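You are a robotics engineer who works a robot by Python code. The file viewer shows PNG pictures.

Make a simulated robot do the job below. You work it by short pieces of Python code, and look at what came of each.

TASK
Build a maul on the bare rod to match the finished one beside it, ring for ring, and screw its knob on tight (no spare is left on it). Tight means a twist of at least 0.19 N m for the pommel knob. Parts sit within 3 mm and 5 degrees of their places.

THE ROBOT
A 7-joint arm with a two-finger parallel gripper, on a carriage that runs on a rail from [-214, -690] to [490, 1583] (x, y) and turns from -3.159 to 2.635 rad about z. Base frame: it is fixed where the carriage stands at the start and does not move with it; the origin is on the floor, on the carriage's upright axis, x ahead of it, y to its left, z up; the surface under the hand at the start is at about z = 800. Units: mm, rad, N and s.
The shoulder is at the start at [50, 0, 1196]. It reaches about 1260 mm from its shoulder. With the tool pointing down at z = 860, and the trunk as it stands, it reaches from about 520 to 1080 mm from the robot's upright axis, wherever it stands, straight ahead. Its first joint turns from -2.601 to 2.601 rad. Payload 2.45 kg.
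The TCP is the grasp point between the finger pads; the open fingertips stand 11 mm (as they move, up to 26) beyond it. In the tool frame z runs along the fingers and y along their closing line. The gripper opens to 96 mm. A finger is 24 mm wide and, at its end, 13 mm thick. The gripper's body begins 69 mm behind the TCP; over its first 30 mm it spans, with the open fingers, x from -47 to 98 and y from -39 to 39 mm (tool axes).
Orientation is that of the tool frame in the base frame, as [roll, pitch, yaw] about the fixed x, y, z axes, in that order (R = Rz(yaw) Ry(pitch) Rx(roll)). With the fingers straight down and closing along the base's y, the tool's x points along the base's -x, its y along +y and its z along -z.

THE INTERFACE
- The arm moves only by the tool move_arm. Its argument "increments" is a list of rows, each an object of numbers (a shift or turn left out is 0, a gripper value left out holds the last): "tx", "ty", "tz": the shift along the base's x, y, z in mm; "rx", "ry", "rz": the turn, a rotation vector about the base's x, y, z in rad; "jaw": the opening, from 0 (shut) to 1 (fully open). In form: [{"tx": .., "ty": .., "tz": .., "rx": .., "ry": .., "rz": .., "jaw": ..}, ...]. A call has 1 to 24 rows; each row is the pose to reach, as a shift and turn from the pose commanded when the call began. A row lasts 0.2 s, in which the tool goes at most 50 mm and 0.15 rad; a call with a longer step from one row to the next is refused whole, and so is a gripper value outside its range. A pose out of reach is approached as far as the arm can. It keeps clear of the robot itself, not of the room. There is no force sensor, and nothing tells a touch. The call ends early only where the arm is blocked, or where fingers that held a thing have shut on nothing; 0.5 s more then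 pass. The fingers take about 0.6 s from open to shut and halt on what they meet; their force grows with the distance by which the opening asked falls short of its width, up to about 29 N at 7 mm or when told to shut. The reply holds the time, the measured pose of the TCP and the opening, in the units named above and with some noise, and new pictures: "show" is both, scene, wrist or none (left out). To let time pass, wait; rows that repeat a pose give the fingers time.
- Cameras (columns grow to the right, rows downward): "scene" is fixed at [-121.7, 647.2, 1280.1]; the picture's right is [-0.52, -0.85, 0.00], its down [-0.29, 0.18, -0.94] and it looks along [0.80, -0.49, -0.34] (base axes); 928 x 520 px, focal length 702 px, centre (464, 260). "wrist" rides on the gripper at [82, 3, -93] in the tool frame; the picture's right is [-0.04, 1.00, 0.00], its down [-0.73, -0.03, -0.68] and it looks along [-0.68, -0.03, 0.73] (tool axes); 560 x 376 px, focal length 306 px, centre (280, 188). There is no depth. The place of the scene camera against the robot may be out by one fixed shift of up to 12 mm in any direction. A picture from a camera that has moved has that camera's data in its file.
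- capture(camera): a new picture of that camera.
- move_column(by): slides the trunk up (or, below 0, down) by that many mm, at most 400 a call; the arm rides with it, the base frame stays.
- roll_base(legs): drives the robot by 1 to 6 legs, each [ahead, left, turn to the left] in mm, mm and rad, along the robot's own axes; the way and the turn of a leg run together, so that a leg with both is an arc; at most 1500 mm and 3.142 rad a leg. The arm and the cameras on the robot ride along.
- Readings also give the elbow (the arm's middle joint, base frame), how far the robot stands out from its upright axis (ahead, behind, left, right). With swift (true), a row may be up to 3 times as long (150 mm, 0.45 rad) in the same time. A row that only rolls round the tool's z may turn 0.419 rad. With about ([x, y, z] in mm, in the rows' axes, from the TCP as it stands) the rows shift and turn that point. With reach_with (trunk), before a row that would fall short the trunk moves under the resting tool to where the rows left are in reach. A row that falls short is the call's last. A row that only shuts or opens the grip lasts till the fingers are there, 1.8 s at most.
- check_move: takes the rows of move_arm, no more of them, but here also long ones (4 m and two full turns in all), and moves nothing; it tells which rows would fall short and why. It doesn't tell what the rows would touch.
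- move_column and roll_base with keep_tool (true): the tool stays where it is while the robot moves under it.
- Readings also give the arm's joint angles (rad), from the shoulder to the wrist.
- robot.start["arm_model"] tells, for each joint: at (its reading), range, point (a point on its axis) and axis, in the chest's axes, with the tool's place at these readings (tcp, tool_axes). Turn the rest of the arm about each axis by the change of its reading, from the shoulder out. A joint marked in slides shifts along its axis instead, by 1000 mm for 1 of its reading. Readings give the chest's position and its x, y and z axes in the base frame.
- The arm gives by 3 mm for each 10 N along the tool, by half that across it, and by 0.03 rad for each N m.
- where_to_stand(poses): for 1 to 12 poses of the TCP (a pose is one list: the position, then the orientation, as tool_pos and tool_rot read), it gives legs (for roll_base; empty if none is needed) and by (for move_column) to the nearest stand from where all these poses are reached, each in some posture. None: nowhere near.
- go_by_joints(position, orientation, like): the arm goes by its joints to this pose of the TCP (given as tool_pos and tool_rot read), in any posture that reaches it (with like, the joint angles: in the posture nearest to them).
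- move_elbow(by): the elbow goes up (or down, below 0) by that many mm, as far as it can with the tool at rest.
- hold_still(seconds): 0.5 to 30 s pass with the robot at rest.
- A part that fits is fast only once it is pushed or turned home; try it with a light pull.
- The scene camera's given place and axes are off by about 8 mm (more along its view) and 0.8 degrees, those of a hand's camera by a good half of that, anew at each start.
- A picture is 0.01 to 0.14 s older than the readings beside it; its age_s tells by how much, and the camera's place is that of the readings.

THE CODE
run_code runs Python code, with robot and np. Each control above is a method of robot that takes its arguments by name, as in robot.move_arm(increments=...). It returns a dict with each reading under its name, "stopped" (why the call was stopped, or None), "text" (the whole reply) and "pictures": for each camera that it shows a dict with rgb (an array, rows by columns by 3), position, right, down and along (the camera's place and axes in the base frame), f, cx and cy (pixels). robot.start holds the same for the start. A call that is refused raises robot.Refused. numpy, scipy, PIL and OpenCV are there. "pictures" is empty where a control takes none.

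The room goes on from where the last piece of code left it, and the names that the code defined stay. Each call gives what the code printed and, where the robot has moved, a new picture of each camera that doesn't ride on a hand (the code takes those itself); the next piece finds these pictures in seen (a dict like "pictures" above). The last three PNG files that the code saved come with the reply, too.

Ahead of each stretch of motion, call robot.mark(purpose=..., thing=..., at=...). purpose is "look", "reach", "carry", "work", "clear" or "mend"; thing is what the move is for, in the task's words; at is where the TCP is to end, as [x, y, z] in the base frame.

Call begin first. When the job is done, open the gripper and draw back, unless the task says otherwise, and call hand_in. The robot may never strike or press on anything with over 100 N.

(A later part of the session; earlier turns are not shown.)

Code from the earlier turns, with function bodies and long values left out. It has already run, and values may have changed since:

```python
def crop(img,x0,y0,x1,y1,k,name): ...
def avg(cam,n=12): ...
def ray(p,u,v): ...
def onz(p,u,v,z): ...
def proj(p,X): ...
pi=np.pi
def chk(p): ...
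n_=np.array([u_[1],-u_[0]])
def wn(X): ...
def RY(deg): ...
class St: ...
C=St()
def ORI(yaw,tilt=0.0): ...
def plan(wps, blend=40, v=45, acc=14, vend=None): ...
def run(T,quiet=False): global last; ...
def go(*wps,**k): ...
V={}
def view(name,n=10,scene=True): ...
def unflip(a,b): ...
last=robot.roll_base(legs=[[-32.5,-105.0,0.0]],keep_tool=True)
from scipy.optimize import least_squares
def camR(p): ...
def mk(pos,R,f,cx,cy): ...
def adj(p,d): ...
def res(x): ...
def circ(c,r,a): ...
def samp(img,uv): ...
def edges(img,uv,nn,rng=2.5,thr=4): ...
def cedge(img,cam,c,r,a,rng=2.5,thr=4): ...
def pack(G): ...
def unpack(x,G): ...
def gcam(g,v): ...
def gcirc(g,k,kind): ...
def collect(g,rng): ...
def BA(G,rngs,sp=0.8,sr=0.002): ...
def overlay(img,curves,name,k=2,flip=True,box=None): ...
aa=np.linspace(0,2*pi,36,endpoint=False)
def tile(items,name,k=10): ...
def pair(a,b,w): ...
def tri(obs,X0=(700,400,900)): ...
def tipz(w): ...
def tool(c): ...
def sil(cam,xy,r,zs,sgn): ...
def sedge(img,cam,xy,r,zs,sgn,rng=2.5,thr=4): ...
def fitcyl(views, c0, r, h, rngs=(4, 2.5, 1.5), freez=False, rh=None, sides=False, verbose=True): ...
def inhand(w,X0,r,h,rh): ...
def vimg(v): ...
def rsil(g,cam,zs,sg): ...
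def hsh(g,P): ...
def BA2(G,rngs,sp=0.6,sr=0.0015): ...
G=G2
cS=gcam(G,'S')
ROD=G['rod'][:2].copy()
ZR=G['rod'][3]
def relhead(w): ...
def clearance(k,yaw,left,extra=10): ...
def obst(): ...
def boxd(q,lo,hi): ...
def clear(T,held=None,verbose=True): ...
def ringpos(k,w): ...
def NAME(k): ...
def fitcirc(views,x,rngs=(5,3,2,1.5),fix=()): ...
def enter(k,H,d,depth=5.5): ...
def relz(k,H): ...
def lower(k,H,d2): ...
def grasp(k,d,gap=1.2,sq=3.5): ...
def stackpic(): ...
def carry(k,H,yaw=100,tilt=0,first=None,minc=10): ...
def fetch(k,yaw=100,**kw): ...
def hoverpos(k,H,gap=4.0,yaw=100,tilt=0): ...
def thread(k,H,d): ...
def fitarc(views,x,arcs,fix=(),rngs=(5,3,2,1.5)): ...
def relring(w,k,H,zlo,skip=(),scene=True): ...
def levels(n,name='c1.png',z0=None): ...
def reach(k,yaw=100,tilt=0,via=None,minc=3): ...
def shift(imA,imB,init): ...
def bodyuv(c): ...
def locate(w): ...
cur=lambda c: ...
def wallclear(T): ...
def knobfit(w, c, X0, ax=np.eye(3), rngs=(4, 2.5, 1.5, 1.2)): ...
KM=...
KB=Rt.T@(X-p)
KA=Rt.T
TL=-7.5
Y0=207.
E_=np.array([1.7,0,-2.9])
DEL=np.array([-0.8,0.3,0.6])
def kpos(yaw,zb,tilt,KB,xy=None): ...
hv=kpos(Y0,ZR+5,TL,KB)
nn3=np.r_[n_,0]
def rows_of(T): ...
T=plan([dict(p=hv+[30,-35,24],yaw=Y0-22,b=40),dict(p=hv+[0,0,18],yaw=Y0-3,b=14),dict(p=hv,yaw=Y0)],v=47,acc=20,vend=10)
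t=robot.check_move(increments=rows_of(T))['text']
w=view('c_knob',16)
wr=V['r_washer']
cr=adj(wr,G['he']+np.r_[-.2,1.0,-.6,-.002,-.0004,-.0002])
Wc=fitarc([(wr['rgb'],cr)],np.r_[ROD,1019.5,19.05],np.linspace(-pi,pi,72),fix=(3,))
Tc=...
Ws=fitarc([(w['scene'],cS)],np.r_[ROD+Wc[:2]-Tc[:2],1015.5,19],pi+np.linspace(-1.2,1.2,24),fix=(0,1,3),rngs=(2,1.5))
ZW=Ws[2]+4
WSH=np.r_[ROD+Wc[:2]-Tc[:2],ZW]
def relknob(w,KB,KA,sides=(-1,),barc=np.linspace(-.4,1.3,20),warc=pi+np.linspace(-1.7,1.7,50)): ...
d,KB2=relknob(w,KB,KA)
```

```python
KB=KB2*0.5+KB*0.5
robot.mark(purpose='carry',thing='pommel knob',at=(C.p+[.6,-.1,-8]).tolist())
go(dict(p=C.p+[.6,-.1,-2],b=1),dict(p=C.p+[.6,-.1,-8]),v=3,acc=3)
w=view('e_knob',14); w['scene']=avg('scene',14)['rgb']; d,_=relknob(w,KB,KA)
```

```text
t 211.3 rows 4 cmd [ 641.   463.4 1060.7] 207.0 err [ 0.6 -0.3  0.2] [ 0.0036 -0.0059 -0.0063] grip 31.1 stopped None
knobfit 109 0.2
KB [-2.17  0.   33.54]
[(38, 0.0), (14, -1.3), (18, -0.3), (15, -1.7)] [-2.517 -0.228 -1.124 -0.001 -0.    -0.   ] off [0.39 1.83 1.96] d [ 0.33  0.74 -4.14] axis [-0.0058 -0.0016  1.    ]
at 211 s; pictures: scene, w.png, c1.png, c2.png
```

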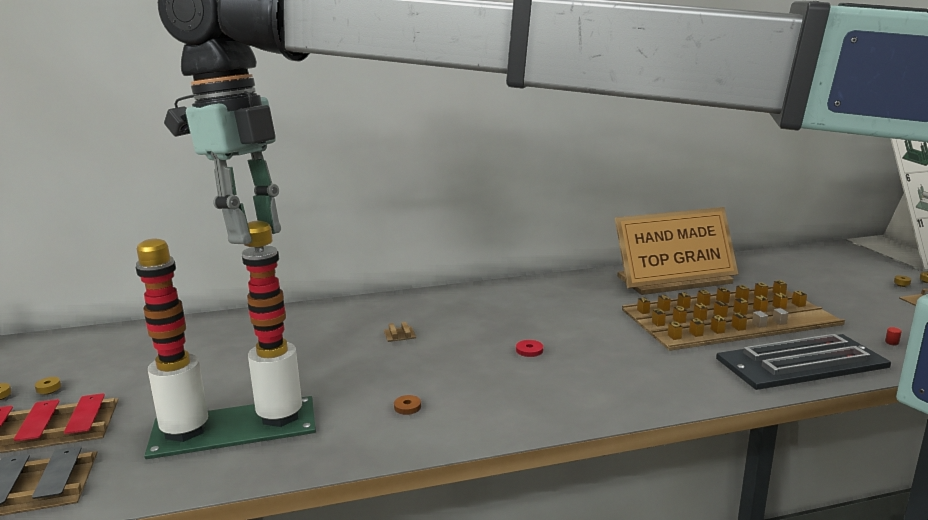

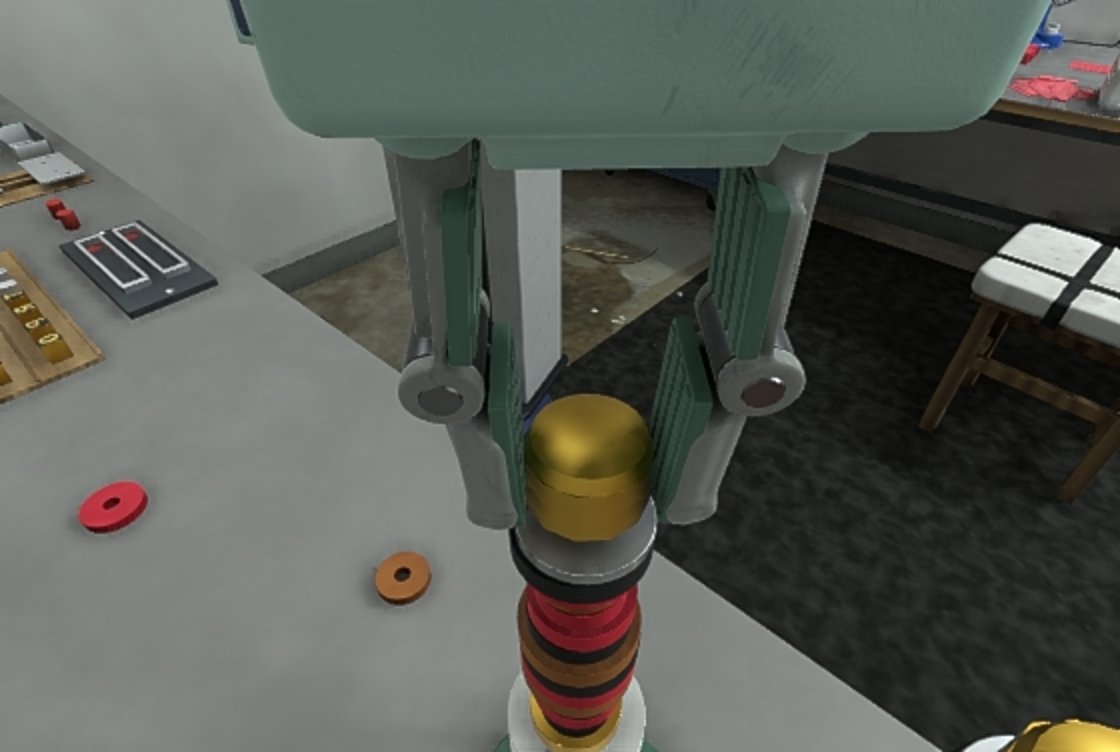

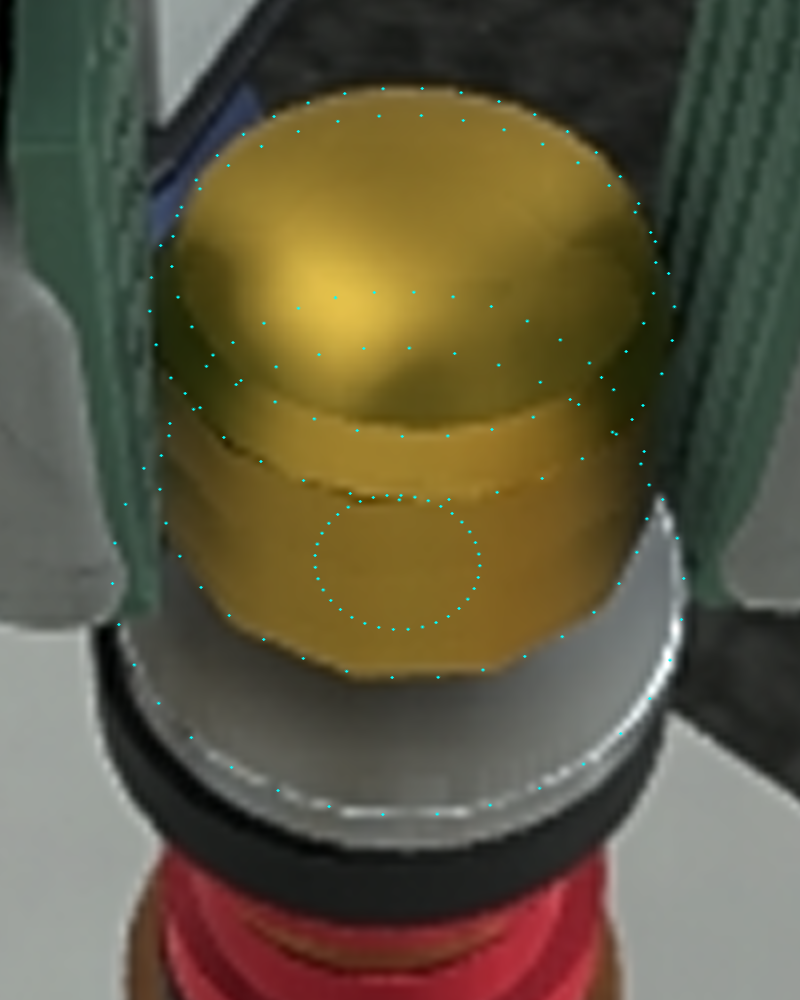

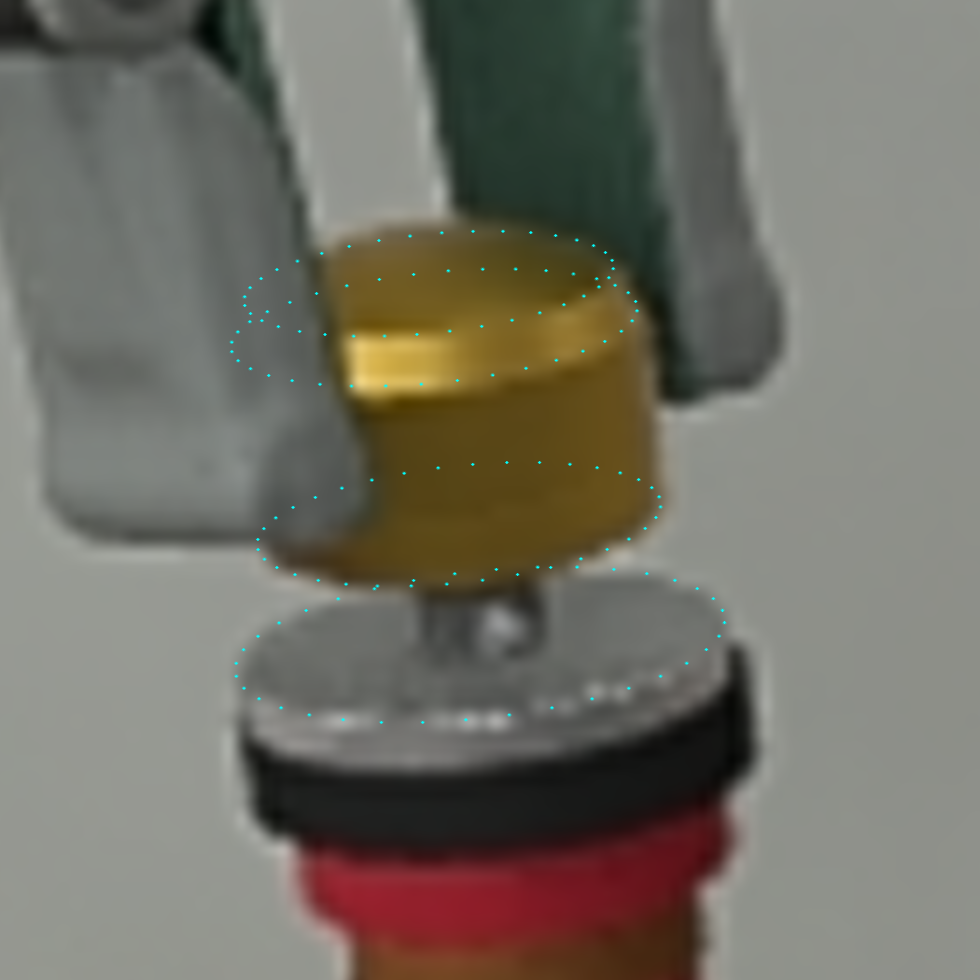

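```python
robot.mark(purpose='work',thing='pommel knob',at=(C.p+[-.1,-.4,-3]).tolist())
go(dict(p=C.p+[-.1,-.4,-3]),v=2,acc=3)
w=view('e2_knob',14); w['scene']=avg('scene',14)['rgb']; d,_=relknob(w,KB,KA)
```

```text
t 212.0 rows 2 cmd [ 640.9  463.  1057.7] 207.0 err [-0.1 -1.2  1.1] [ 0.0036 -0.0059 -0.0063] grip 30.7 stopped None
knobfit 112 0.2
KB [-2.1  -0.   33.47]
[(35, 0.0), (14, -2.0), (17, -0.4), (16, -1.9)] [-2.929 -0.61  -1.629 -0.001 -0.001 -0.   ] off [0.53 1.33 2.32] d [ 0.46 -0.09 -6.72] axis [-0.0063 -0.0025  1.    ]
at 212 s; pictures: scene, w.png, c1.png, c2.png
```

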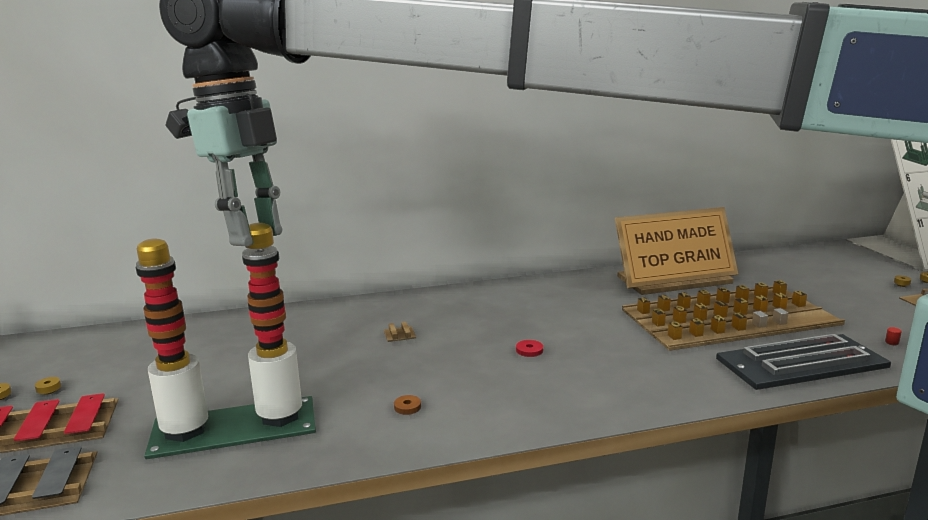

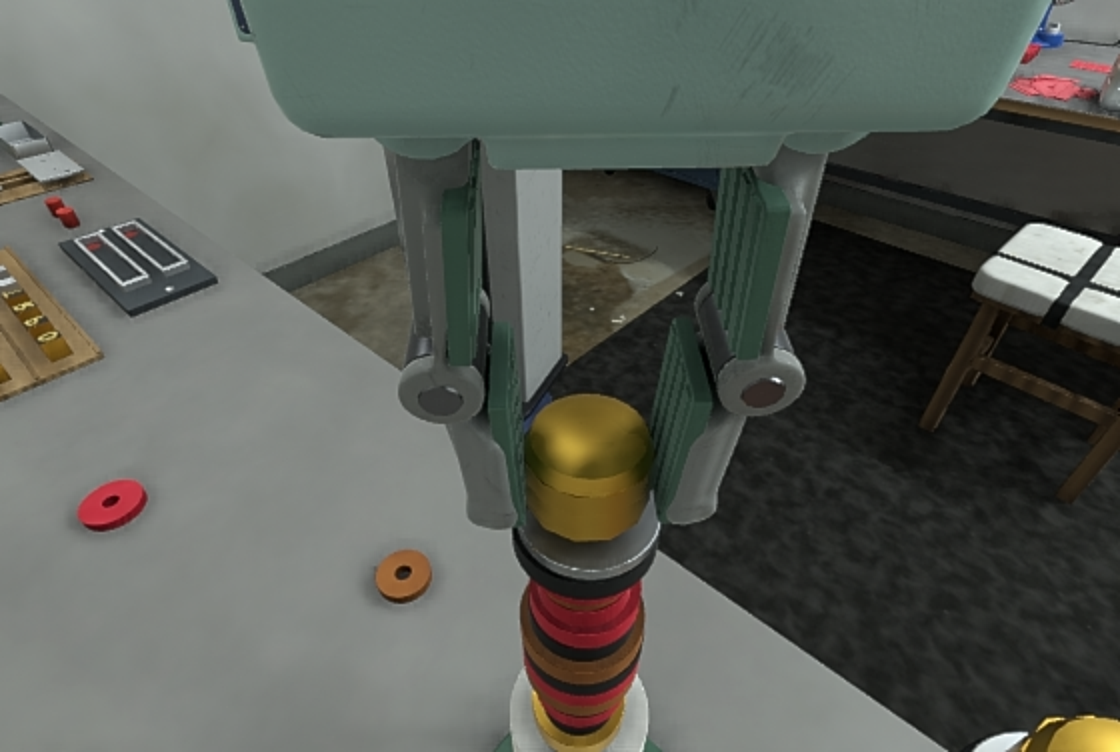

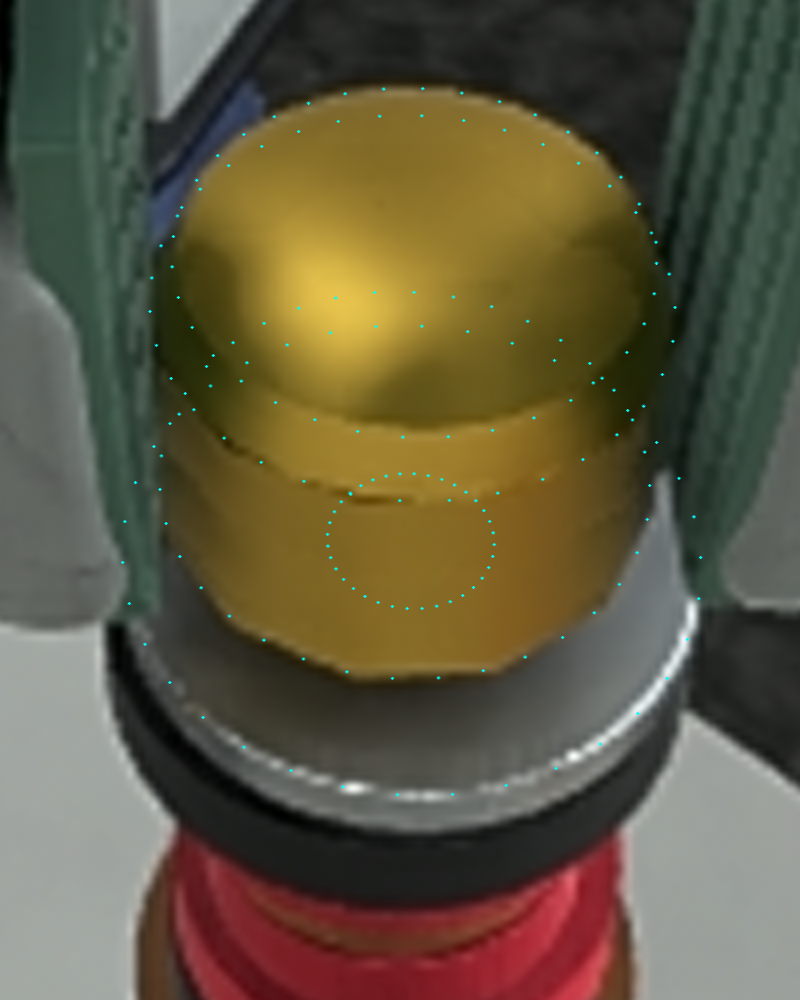

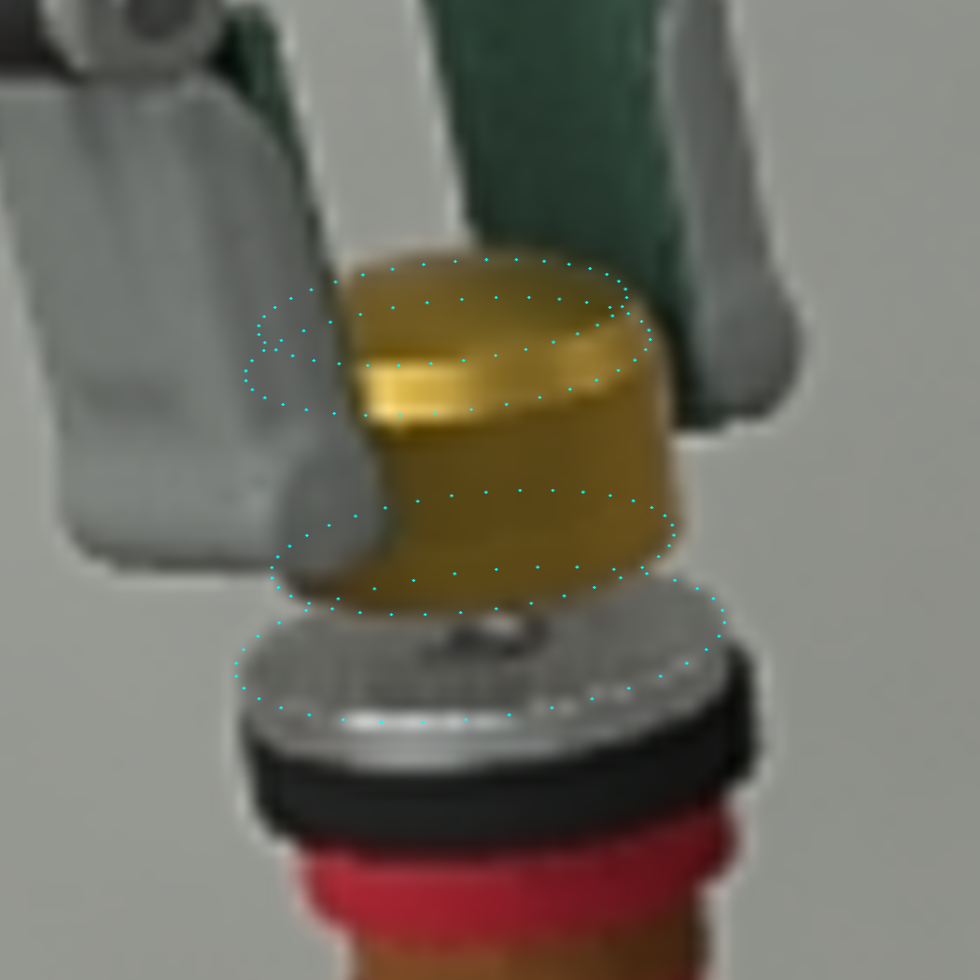

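```python
E_=np.array([1.55,-0.05,-2.9]); DEL=np.array([-0.95,0.25,0.0])
def screw(y1,dz,step=8.3,pre=0.0,w=None,acc=3.0):
    tot=abs(y1-C.yaw)
    for n in range(1,99):
        st=np.array([min(step,step/acc*(i+1),step/acc*(n-i)) for i in range(n)])
        if st.sum()>=tot: break
    fr=np.cumsum(st)/st.sum(); e0=C.p[:2]-kpos(C.yaw,0,C.tilt,KB)[:2]; T=[]
    for i,f in enumerate(fr):
        y=C.yaw+(y1-C.yaw)*f; b=min(1,(i+1)/4)
        T.append(np.r_[kpos(y,0,C.tilt,KB)[:2]+e0*(1-b),C.p[2]-pre*b-dz*f,y,C.tilt,C.w if w is None else w])
    return np.array(T)
T=screw(40,1.1,pre=1.2); print(len(T),T[[0,3,-1]].round(1)); print(robot.check_move(increments=rows_of(T))['text'])
robot.mark(purpose='work',thing='pommel knob',at=T[-1,:3].tolist())
run(T)
w=view('s1',14); w['scene']=avg('scene',14)['rgb']; d,_=relknob(w,KB,KA)
```

```text
23 [[ 640.9  463.  1057.4  204.3   -7.5   27. ]
 [ 641.   461.7 1056.3  183.1   -7.5   27. ]
 [ 632.7  458.4 1055.4   40.    -7.5   27. ]]
every row is in reach
t 217.0 rows 23 cmd [ 632.7  458.4 1055.4] 40.0 err [ 0.3 -1.3  1.9] [-0.0031  0.0012 -0.0007] grip 30.7 stopped None
knobfit 112 0.2
KB [-2.39 -0.05 34.59]
[(34, 0.5), (13, 1.8), (14, 1.5), (9, -0.1)] [ 0.886 -0.882 -2.252 -0.001  0.     0.   ] off [-3.17 -1.22  4.24] d [-0.49 -0.14 -8.14] axis [-0.0015  0.0001  1.    ]
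at 217 s; pictures: scene, w.png, c1.png, c2.png
```

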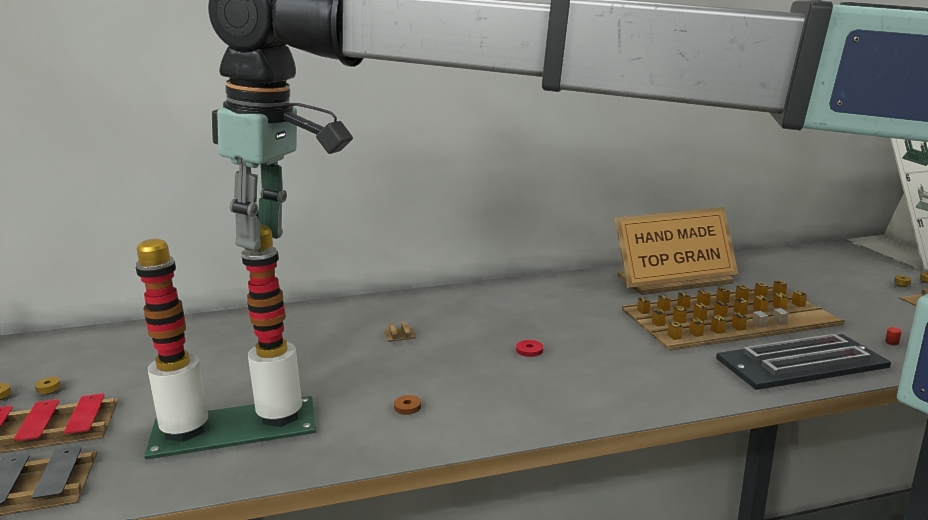

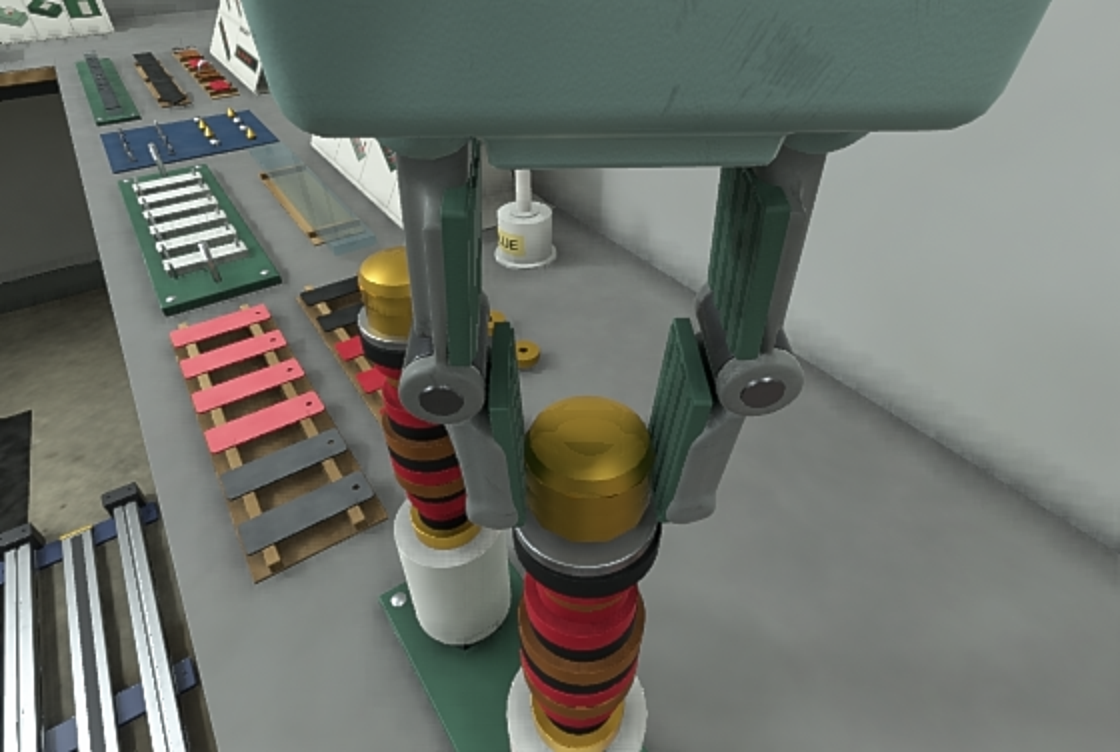

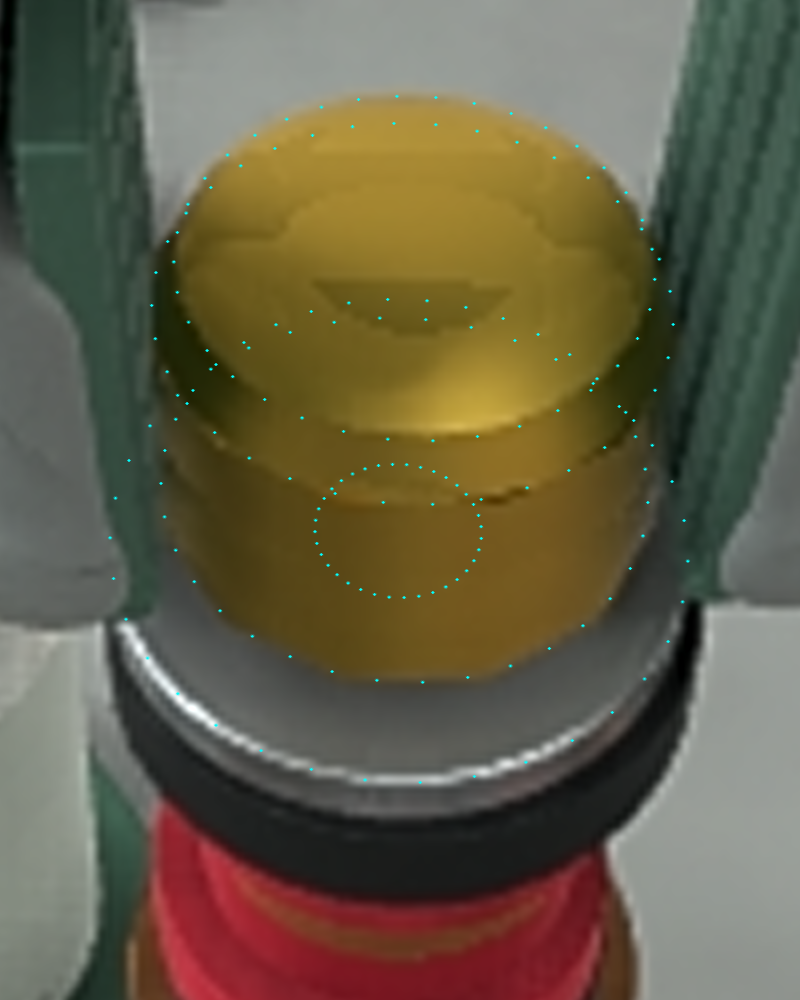

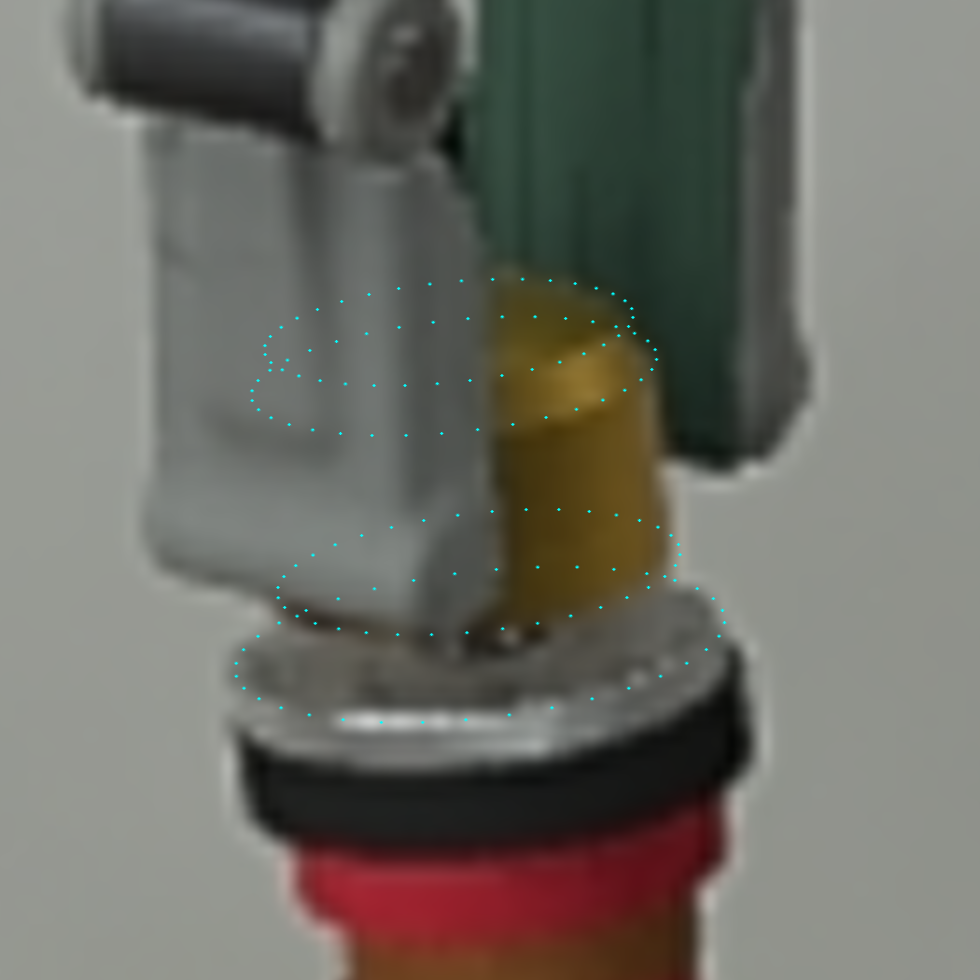

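```python
T=screw(-120,0.9); t=robot.check_move(increments=rows_of(T))['text']; assert t.startswith('every'),t
robot.mark(purpose='work',thing='pommel knob',at=T[-1,:3].tolist())
run(T); print(last['joint angles'])
w=view('s2',14); w['scene']=avg('scene',14)['rgb']; d,KB2=relknob(w,KB,KA,barc=np.linspace(.5,1.3,12))
tile([(V['e2_knob']['scene'],(225,215,315,435)),(w['scene'],(225,215,315,435))],'c3.png',5)
```

```text
t 221.8 rows 22 cmd [ 638.7  465.5 1054.5] -120.0 err [-0.5 -1.2  2.6] [ 0.0037 -0.0014 -0.0023] grip 30.7 stopped None
[-0.749, 1.658, 0.206, 0.206, -0.037, -1.778, 2.841]
knobfit 112 0.28
KB [-2.1   0.03 34.17]
[(35, 0.3), (14, -1.8), (12, -0.0), (11, -2.0)] [-0.912 -0.216 -2.372 -0.001  0.     0.   ] off [0.02 1.79 3.4 ] d [ 0.17  0.05 -9.52] axis [-0.003  -0.0022  1.    ]
at 222 s; pictures: scene, c1.png, c2.png, c3.png
```

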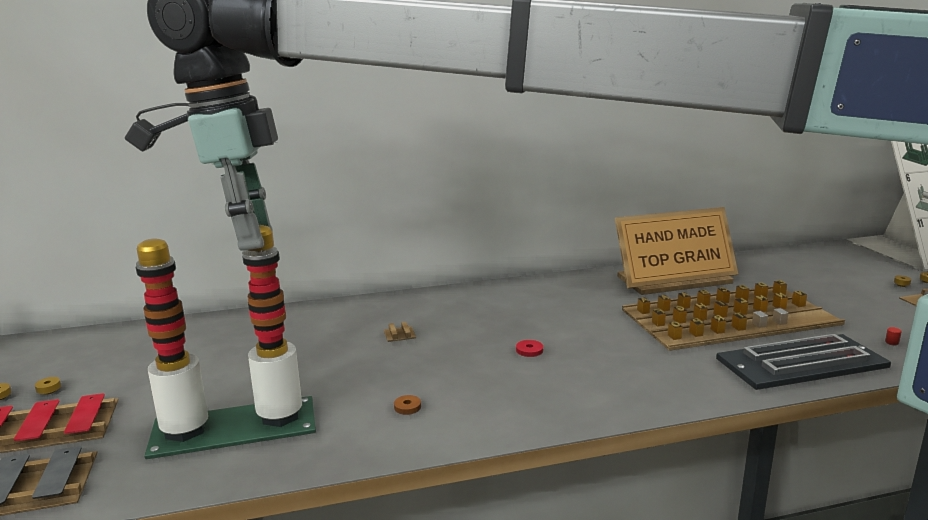

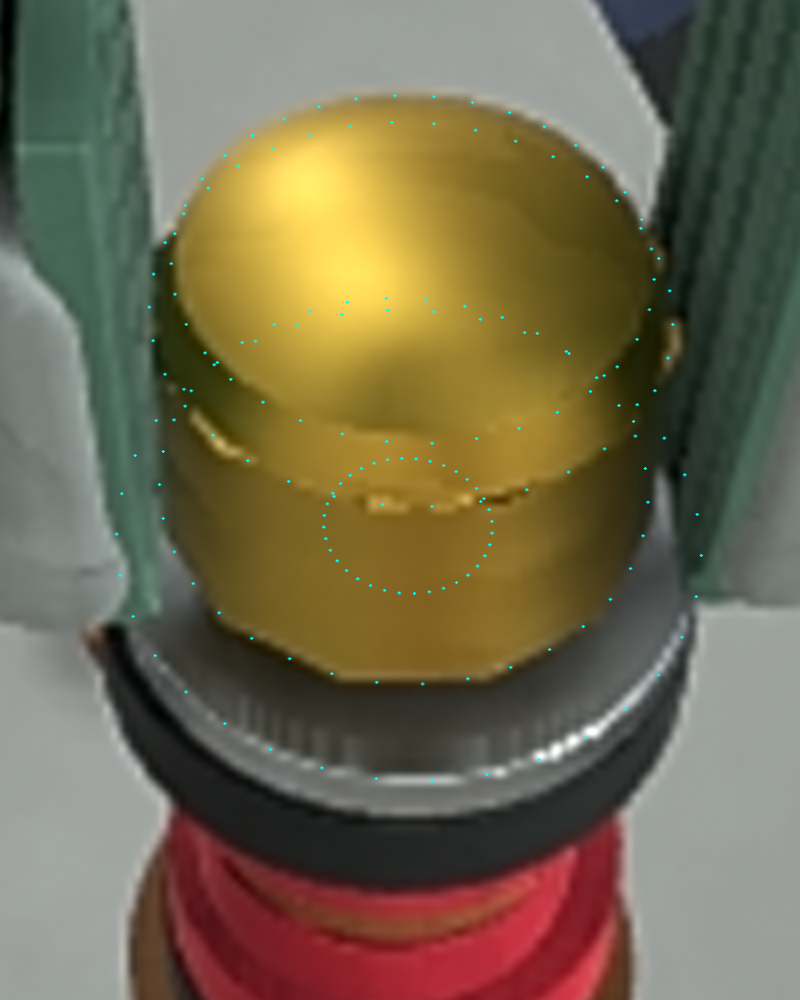

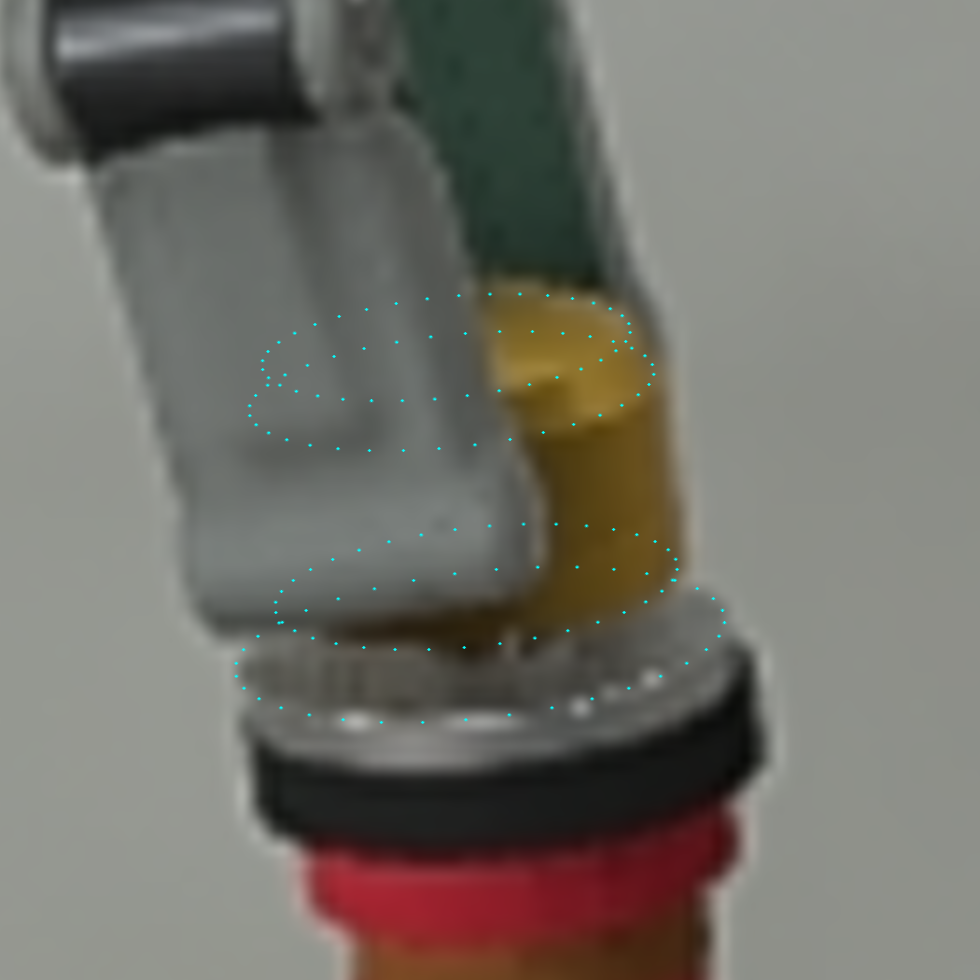

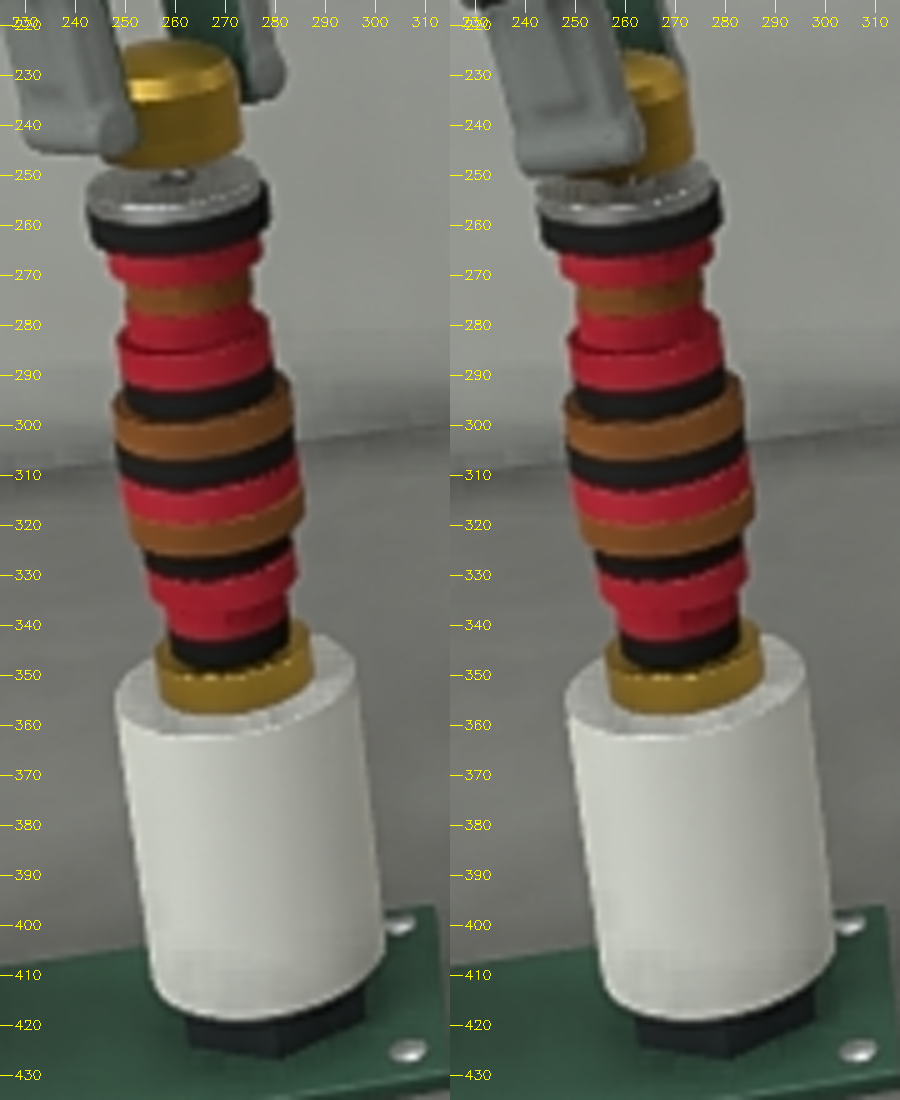

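```python
ZK=ZR+d[2]; KBt=KB.copy(); KB=np.array([-1.55,0.05,33.0]); DEL=np.array([-0.95,0.25,0.3])
def roll(y0,y1,step=22.,acc=2.5):
    tot=abs(y1-y0)
    for n in range(1,99):
        st=np.array([min(step,step/acc*(i+1),step/acc*(n-i)) for i in range(n)])
        if st.sum()>=tot: break
    return np.cumsum(st)/st.sum()
P1=kpos(0,ZK,0,KB); print(P1)
T=[np.r_[C.p,C.yaw,C.tilt,44]]
for f,y in((.4,-116),(.8,-109),(1,-101)):
    tl=TL*(1-f); T.append(np.r_[kpos(y,ZK,tl,KBt*(1-f)+KB*f),y,tl,44])
for f in roll(-101,210): T.append(np.r_[P1,-101+311*f,0,44])
T=np.array(T); print(len(T),T[:5].round(1))
ta=robot.check_move(increments=rows_of(T[:12]))['text']; print(ta)
tb=robot.check_move(increments=rows_of(T))['text']; print(tb)
```

```text
[ 636.31382702  461.41856056 1054.0803004 ]
20 [[ 638.7  465.5 1054.5 -120.    -7.5   44. ]
 [ 637.6  463.9 1054.3 -116.    -4.5   44. ]
 [ 636.6  462.3 1054.2 -109.    -1.5   44. ]
 [ 636.3  461.4 1054.1 -101.    -0.    44. ]
 [ 636.3  461.4 1054.1  -92.4    0.    44. ]]
every row is in reach
every row is in reach
at 222 s; pictures: scene
```

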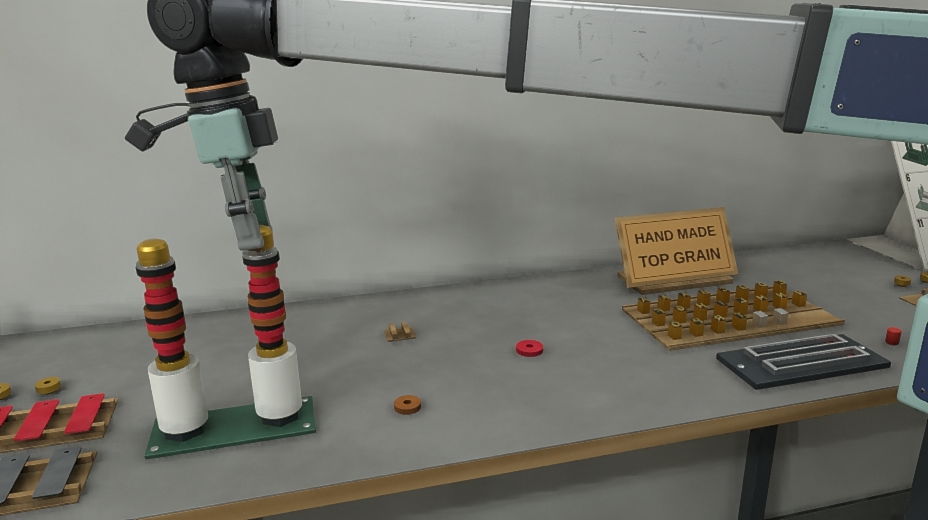

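```python
robot.mark(purpose='work',thing='pommel knob',at=P1.tolist())
try: run(T)
except robot.Refused as e:
    print('refused',e); run(T[:4]); run(T[4:])
print(last['joint angles'])
w=view('s3',14); w['scene']=avg('scene',14)['rgb']; KA=ORI(0).as_matrix().T; d,KB2=relknob(w,KB,KA)
```

```text
t 226.7 rows 20 cmd [ 636.3  461.4 1054.1] 210.0 err [-0.2 -0.8  1.5] [ 0.0015 -0.0038 -0.0016] grip 44.2 stopped None
[-0.738, 1.662, 0.19, 0.19, -0.002, -1.658, -2.923]
knobfit 113 0.23
KB [-1.52  0.31 31.71]
[(39, -0.0), (14, -1.3), (20, -0.3), (16, -1.3)] [-2.134  0.04  -2.594 -0.001 -0.001 -0.   ] off [0.32 1.36 2.27] d [ 0.2   0.14 -9.16] axis [-0.003  -0.0019  1.    ]
at 227 s; pictures: scene, w.png, c1.png, c2.png
```

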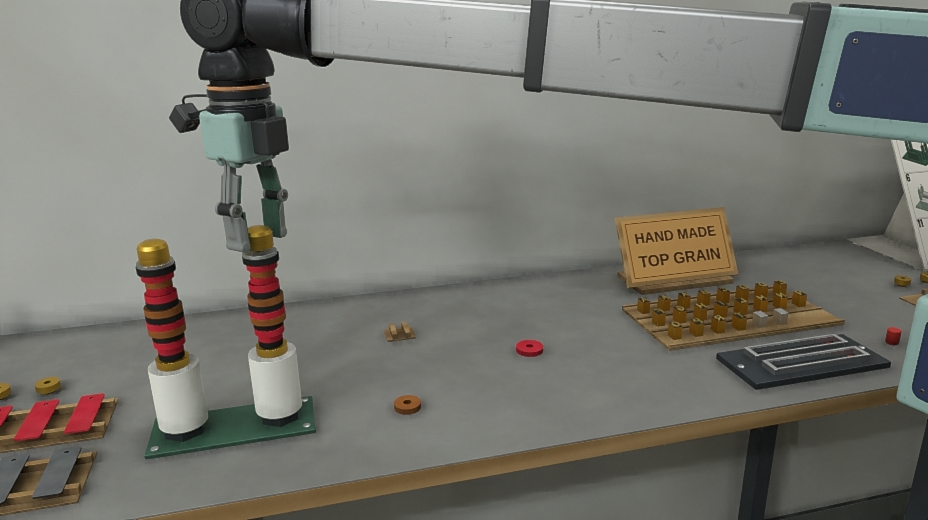

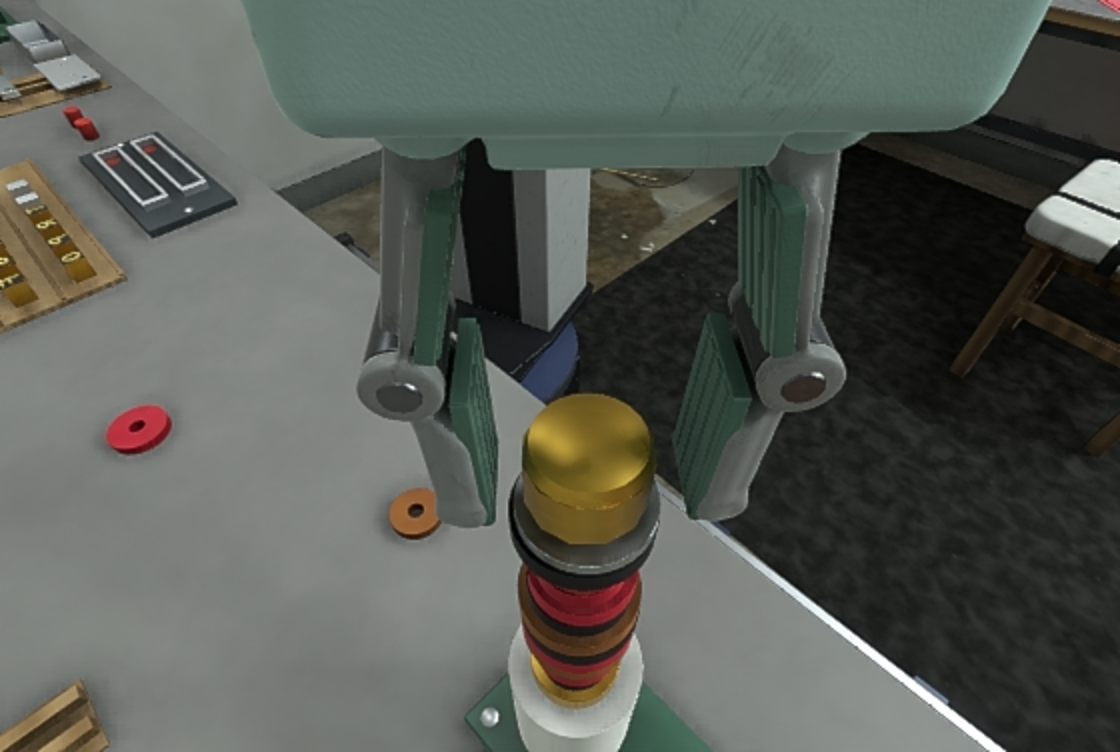

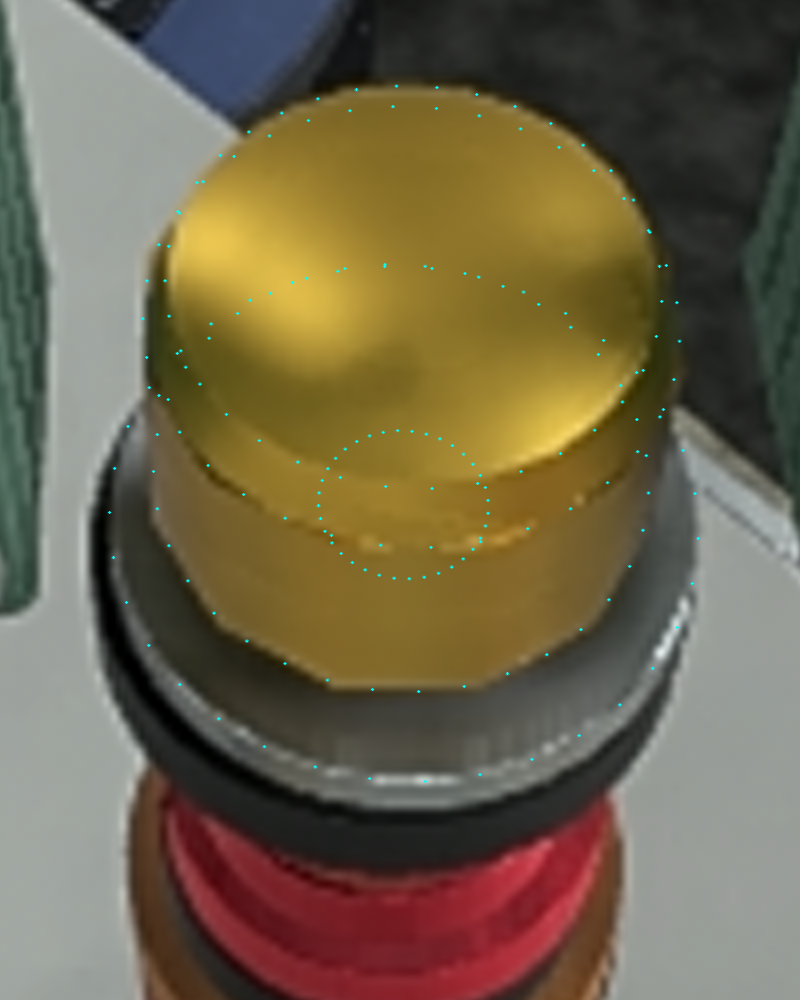

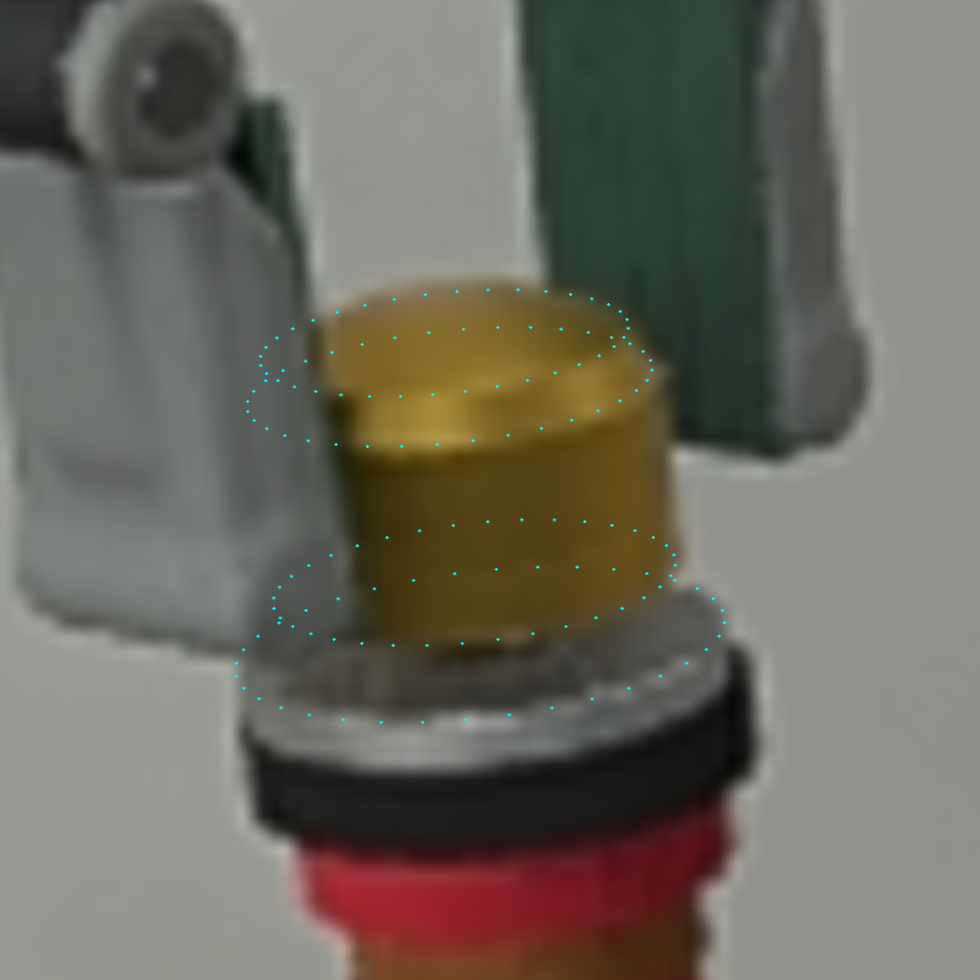

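```python
T=[np.r_[C.p,210,0,34],np.r_[C.p,210,0,26.5]]+[np.r_[C.p-[0,0,2.6*f],210-330*f,0,26.5] for f in roll(210,-120,19)]
T=np.array(T); print(len(T))
robot.mark(purpose='work',thing='pommel knob',at=T[-1,:3].tolist())
run(T); print(last['joint angles'])
w=view('s4',14); w['scene']=avg('scene',14)['rgb']; d,KB2=relknob(w,KB2,KA,barc=np.linspace(.5,1.3,12))
```

```text
21
t 231.8 rows 21 cmd [ 636.3  461.4 1051.5] -120.0 err [ 1.1 -1.3  2.6] [ 0.008   0.0018 -0.0042] grip 30.5 stopped None
[-0.735, 1.66, 0.19, 0.19, 0.007, -1.655, 2.834]
knobfit 113 0.29
KB [-1.4  -0.   31.92]
[(22, 0.0), (9, -0.3), (11, -0.2), (8, 0.0)] [-1.283 -1.173 -1.418 -0.001 -0.    -0.   ] off [0.18 0.71 3.79] d [  0.37  -0.48 -10.47] axis [ 0.0017 -0.0083  1.    ]
at 232 s; pictures: scene, w.png, c1.png, c2.png
```

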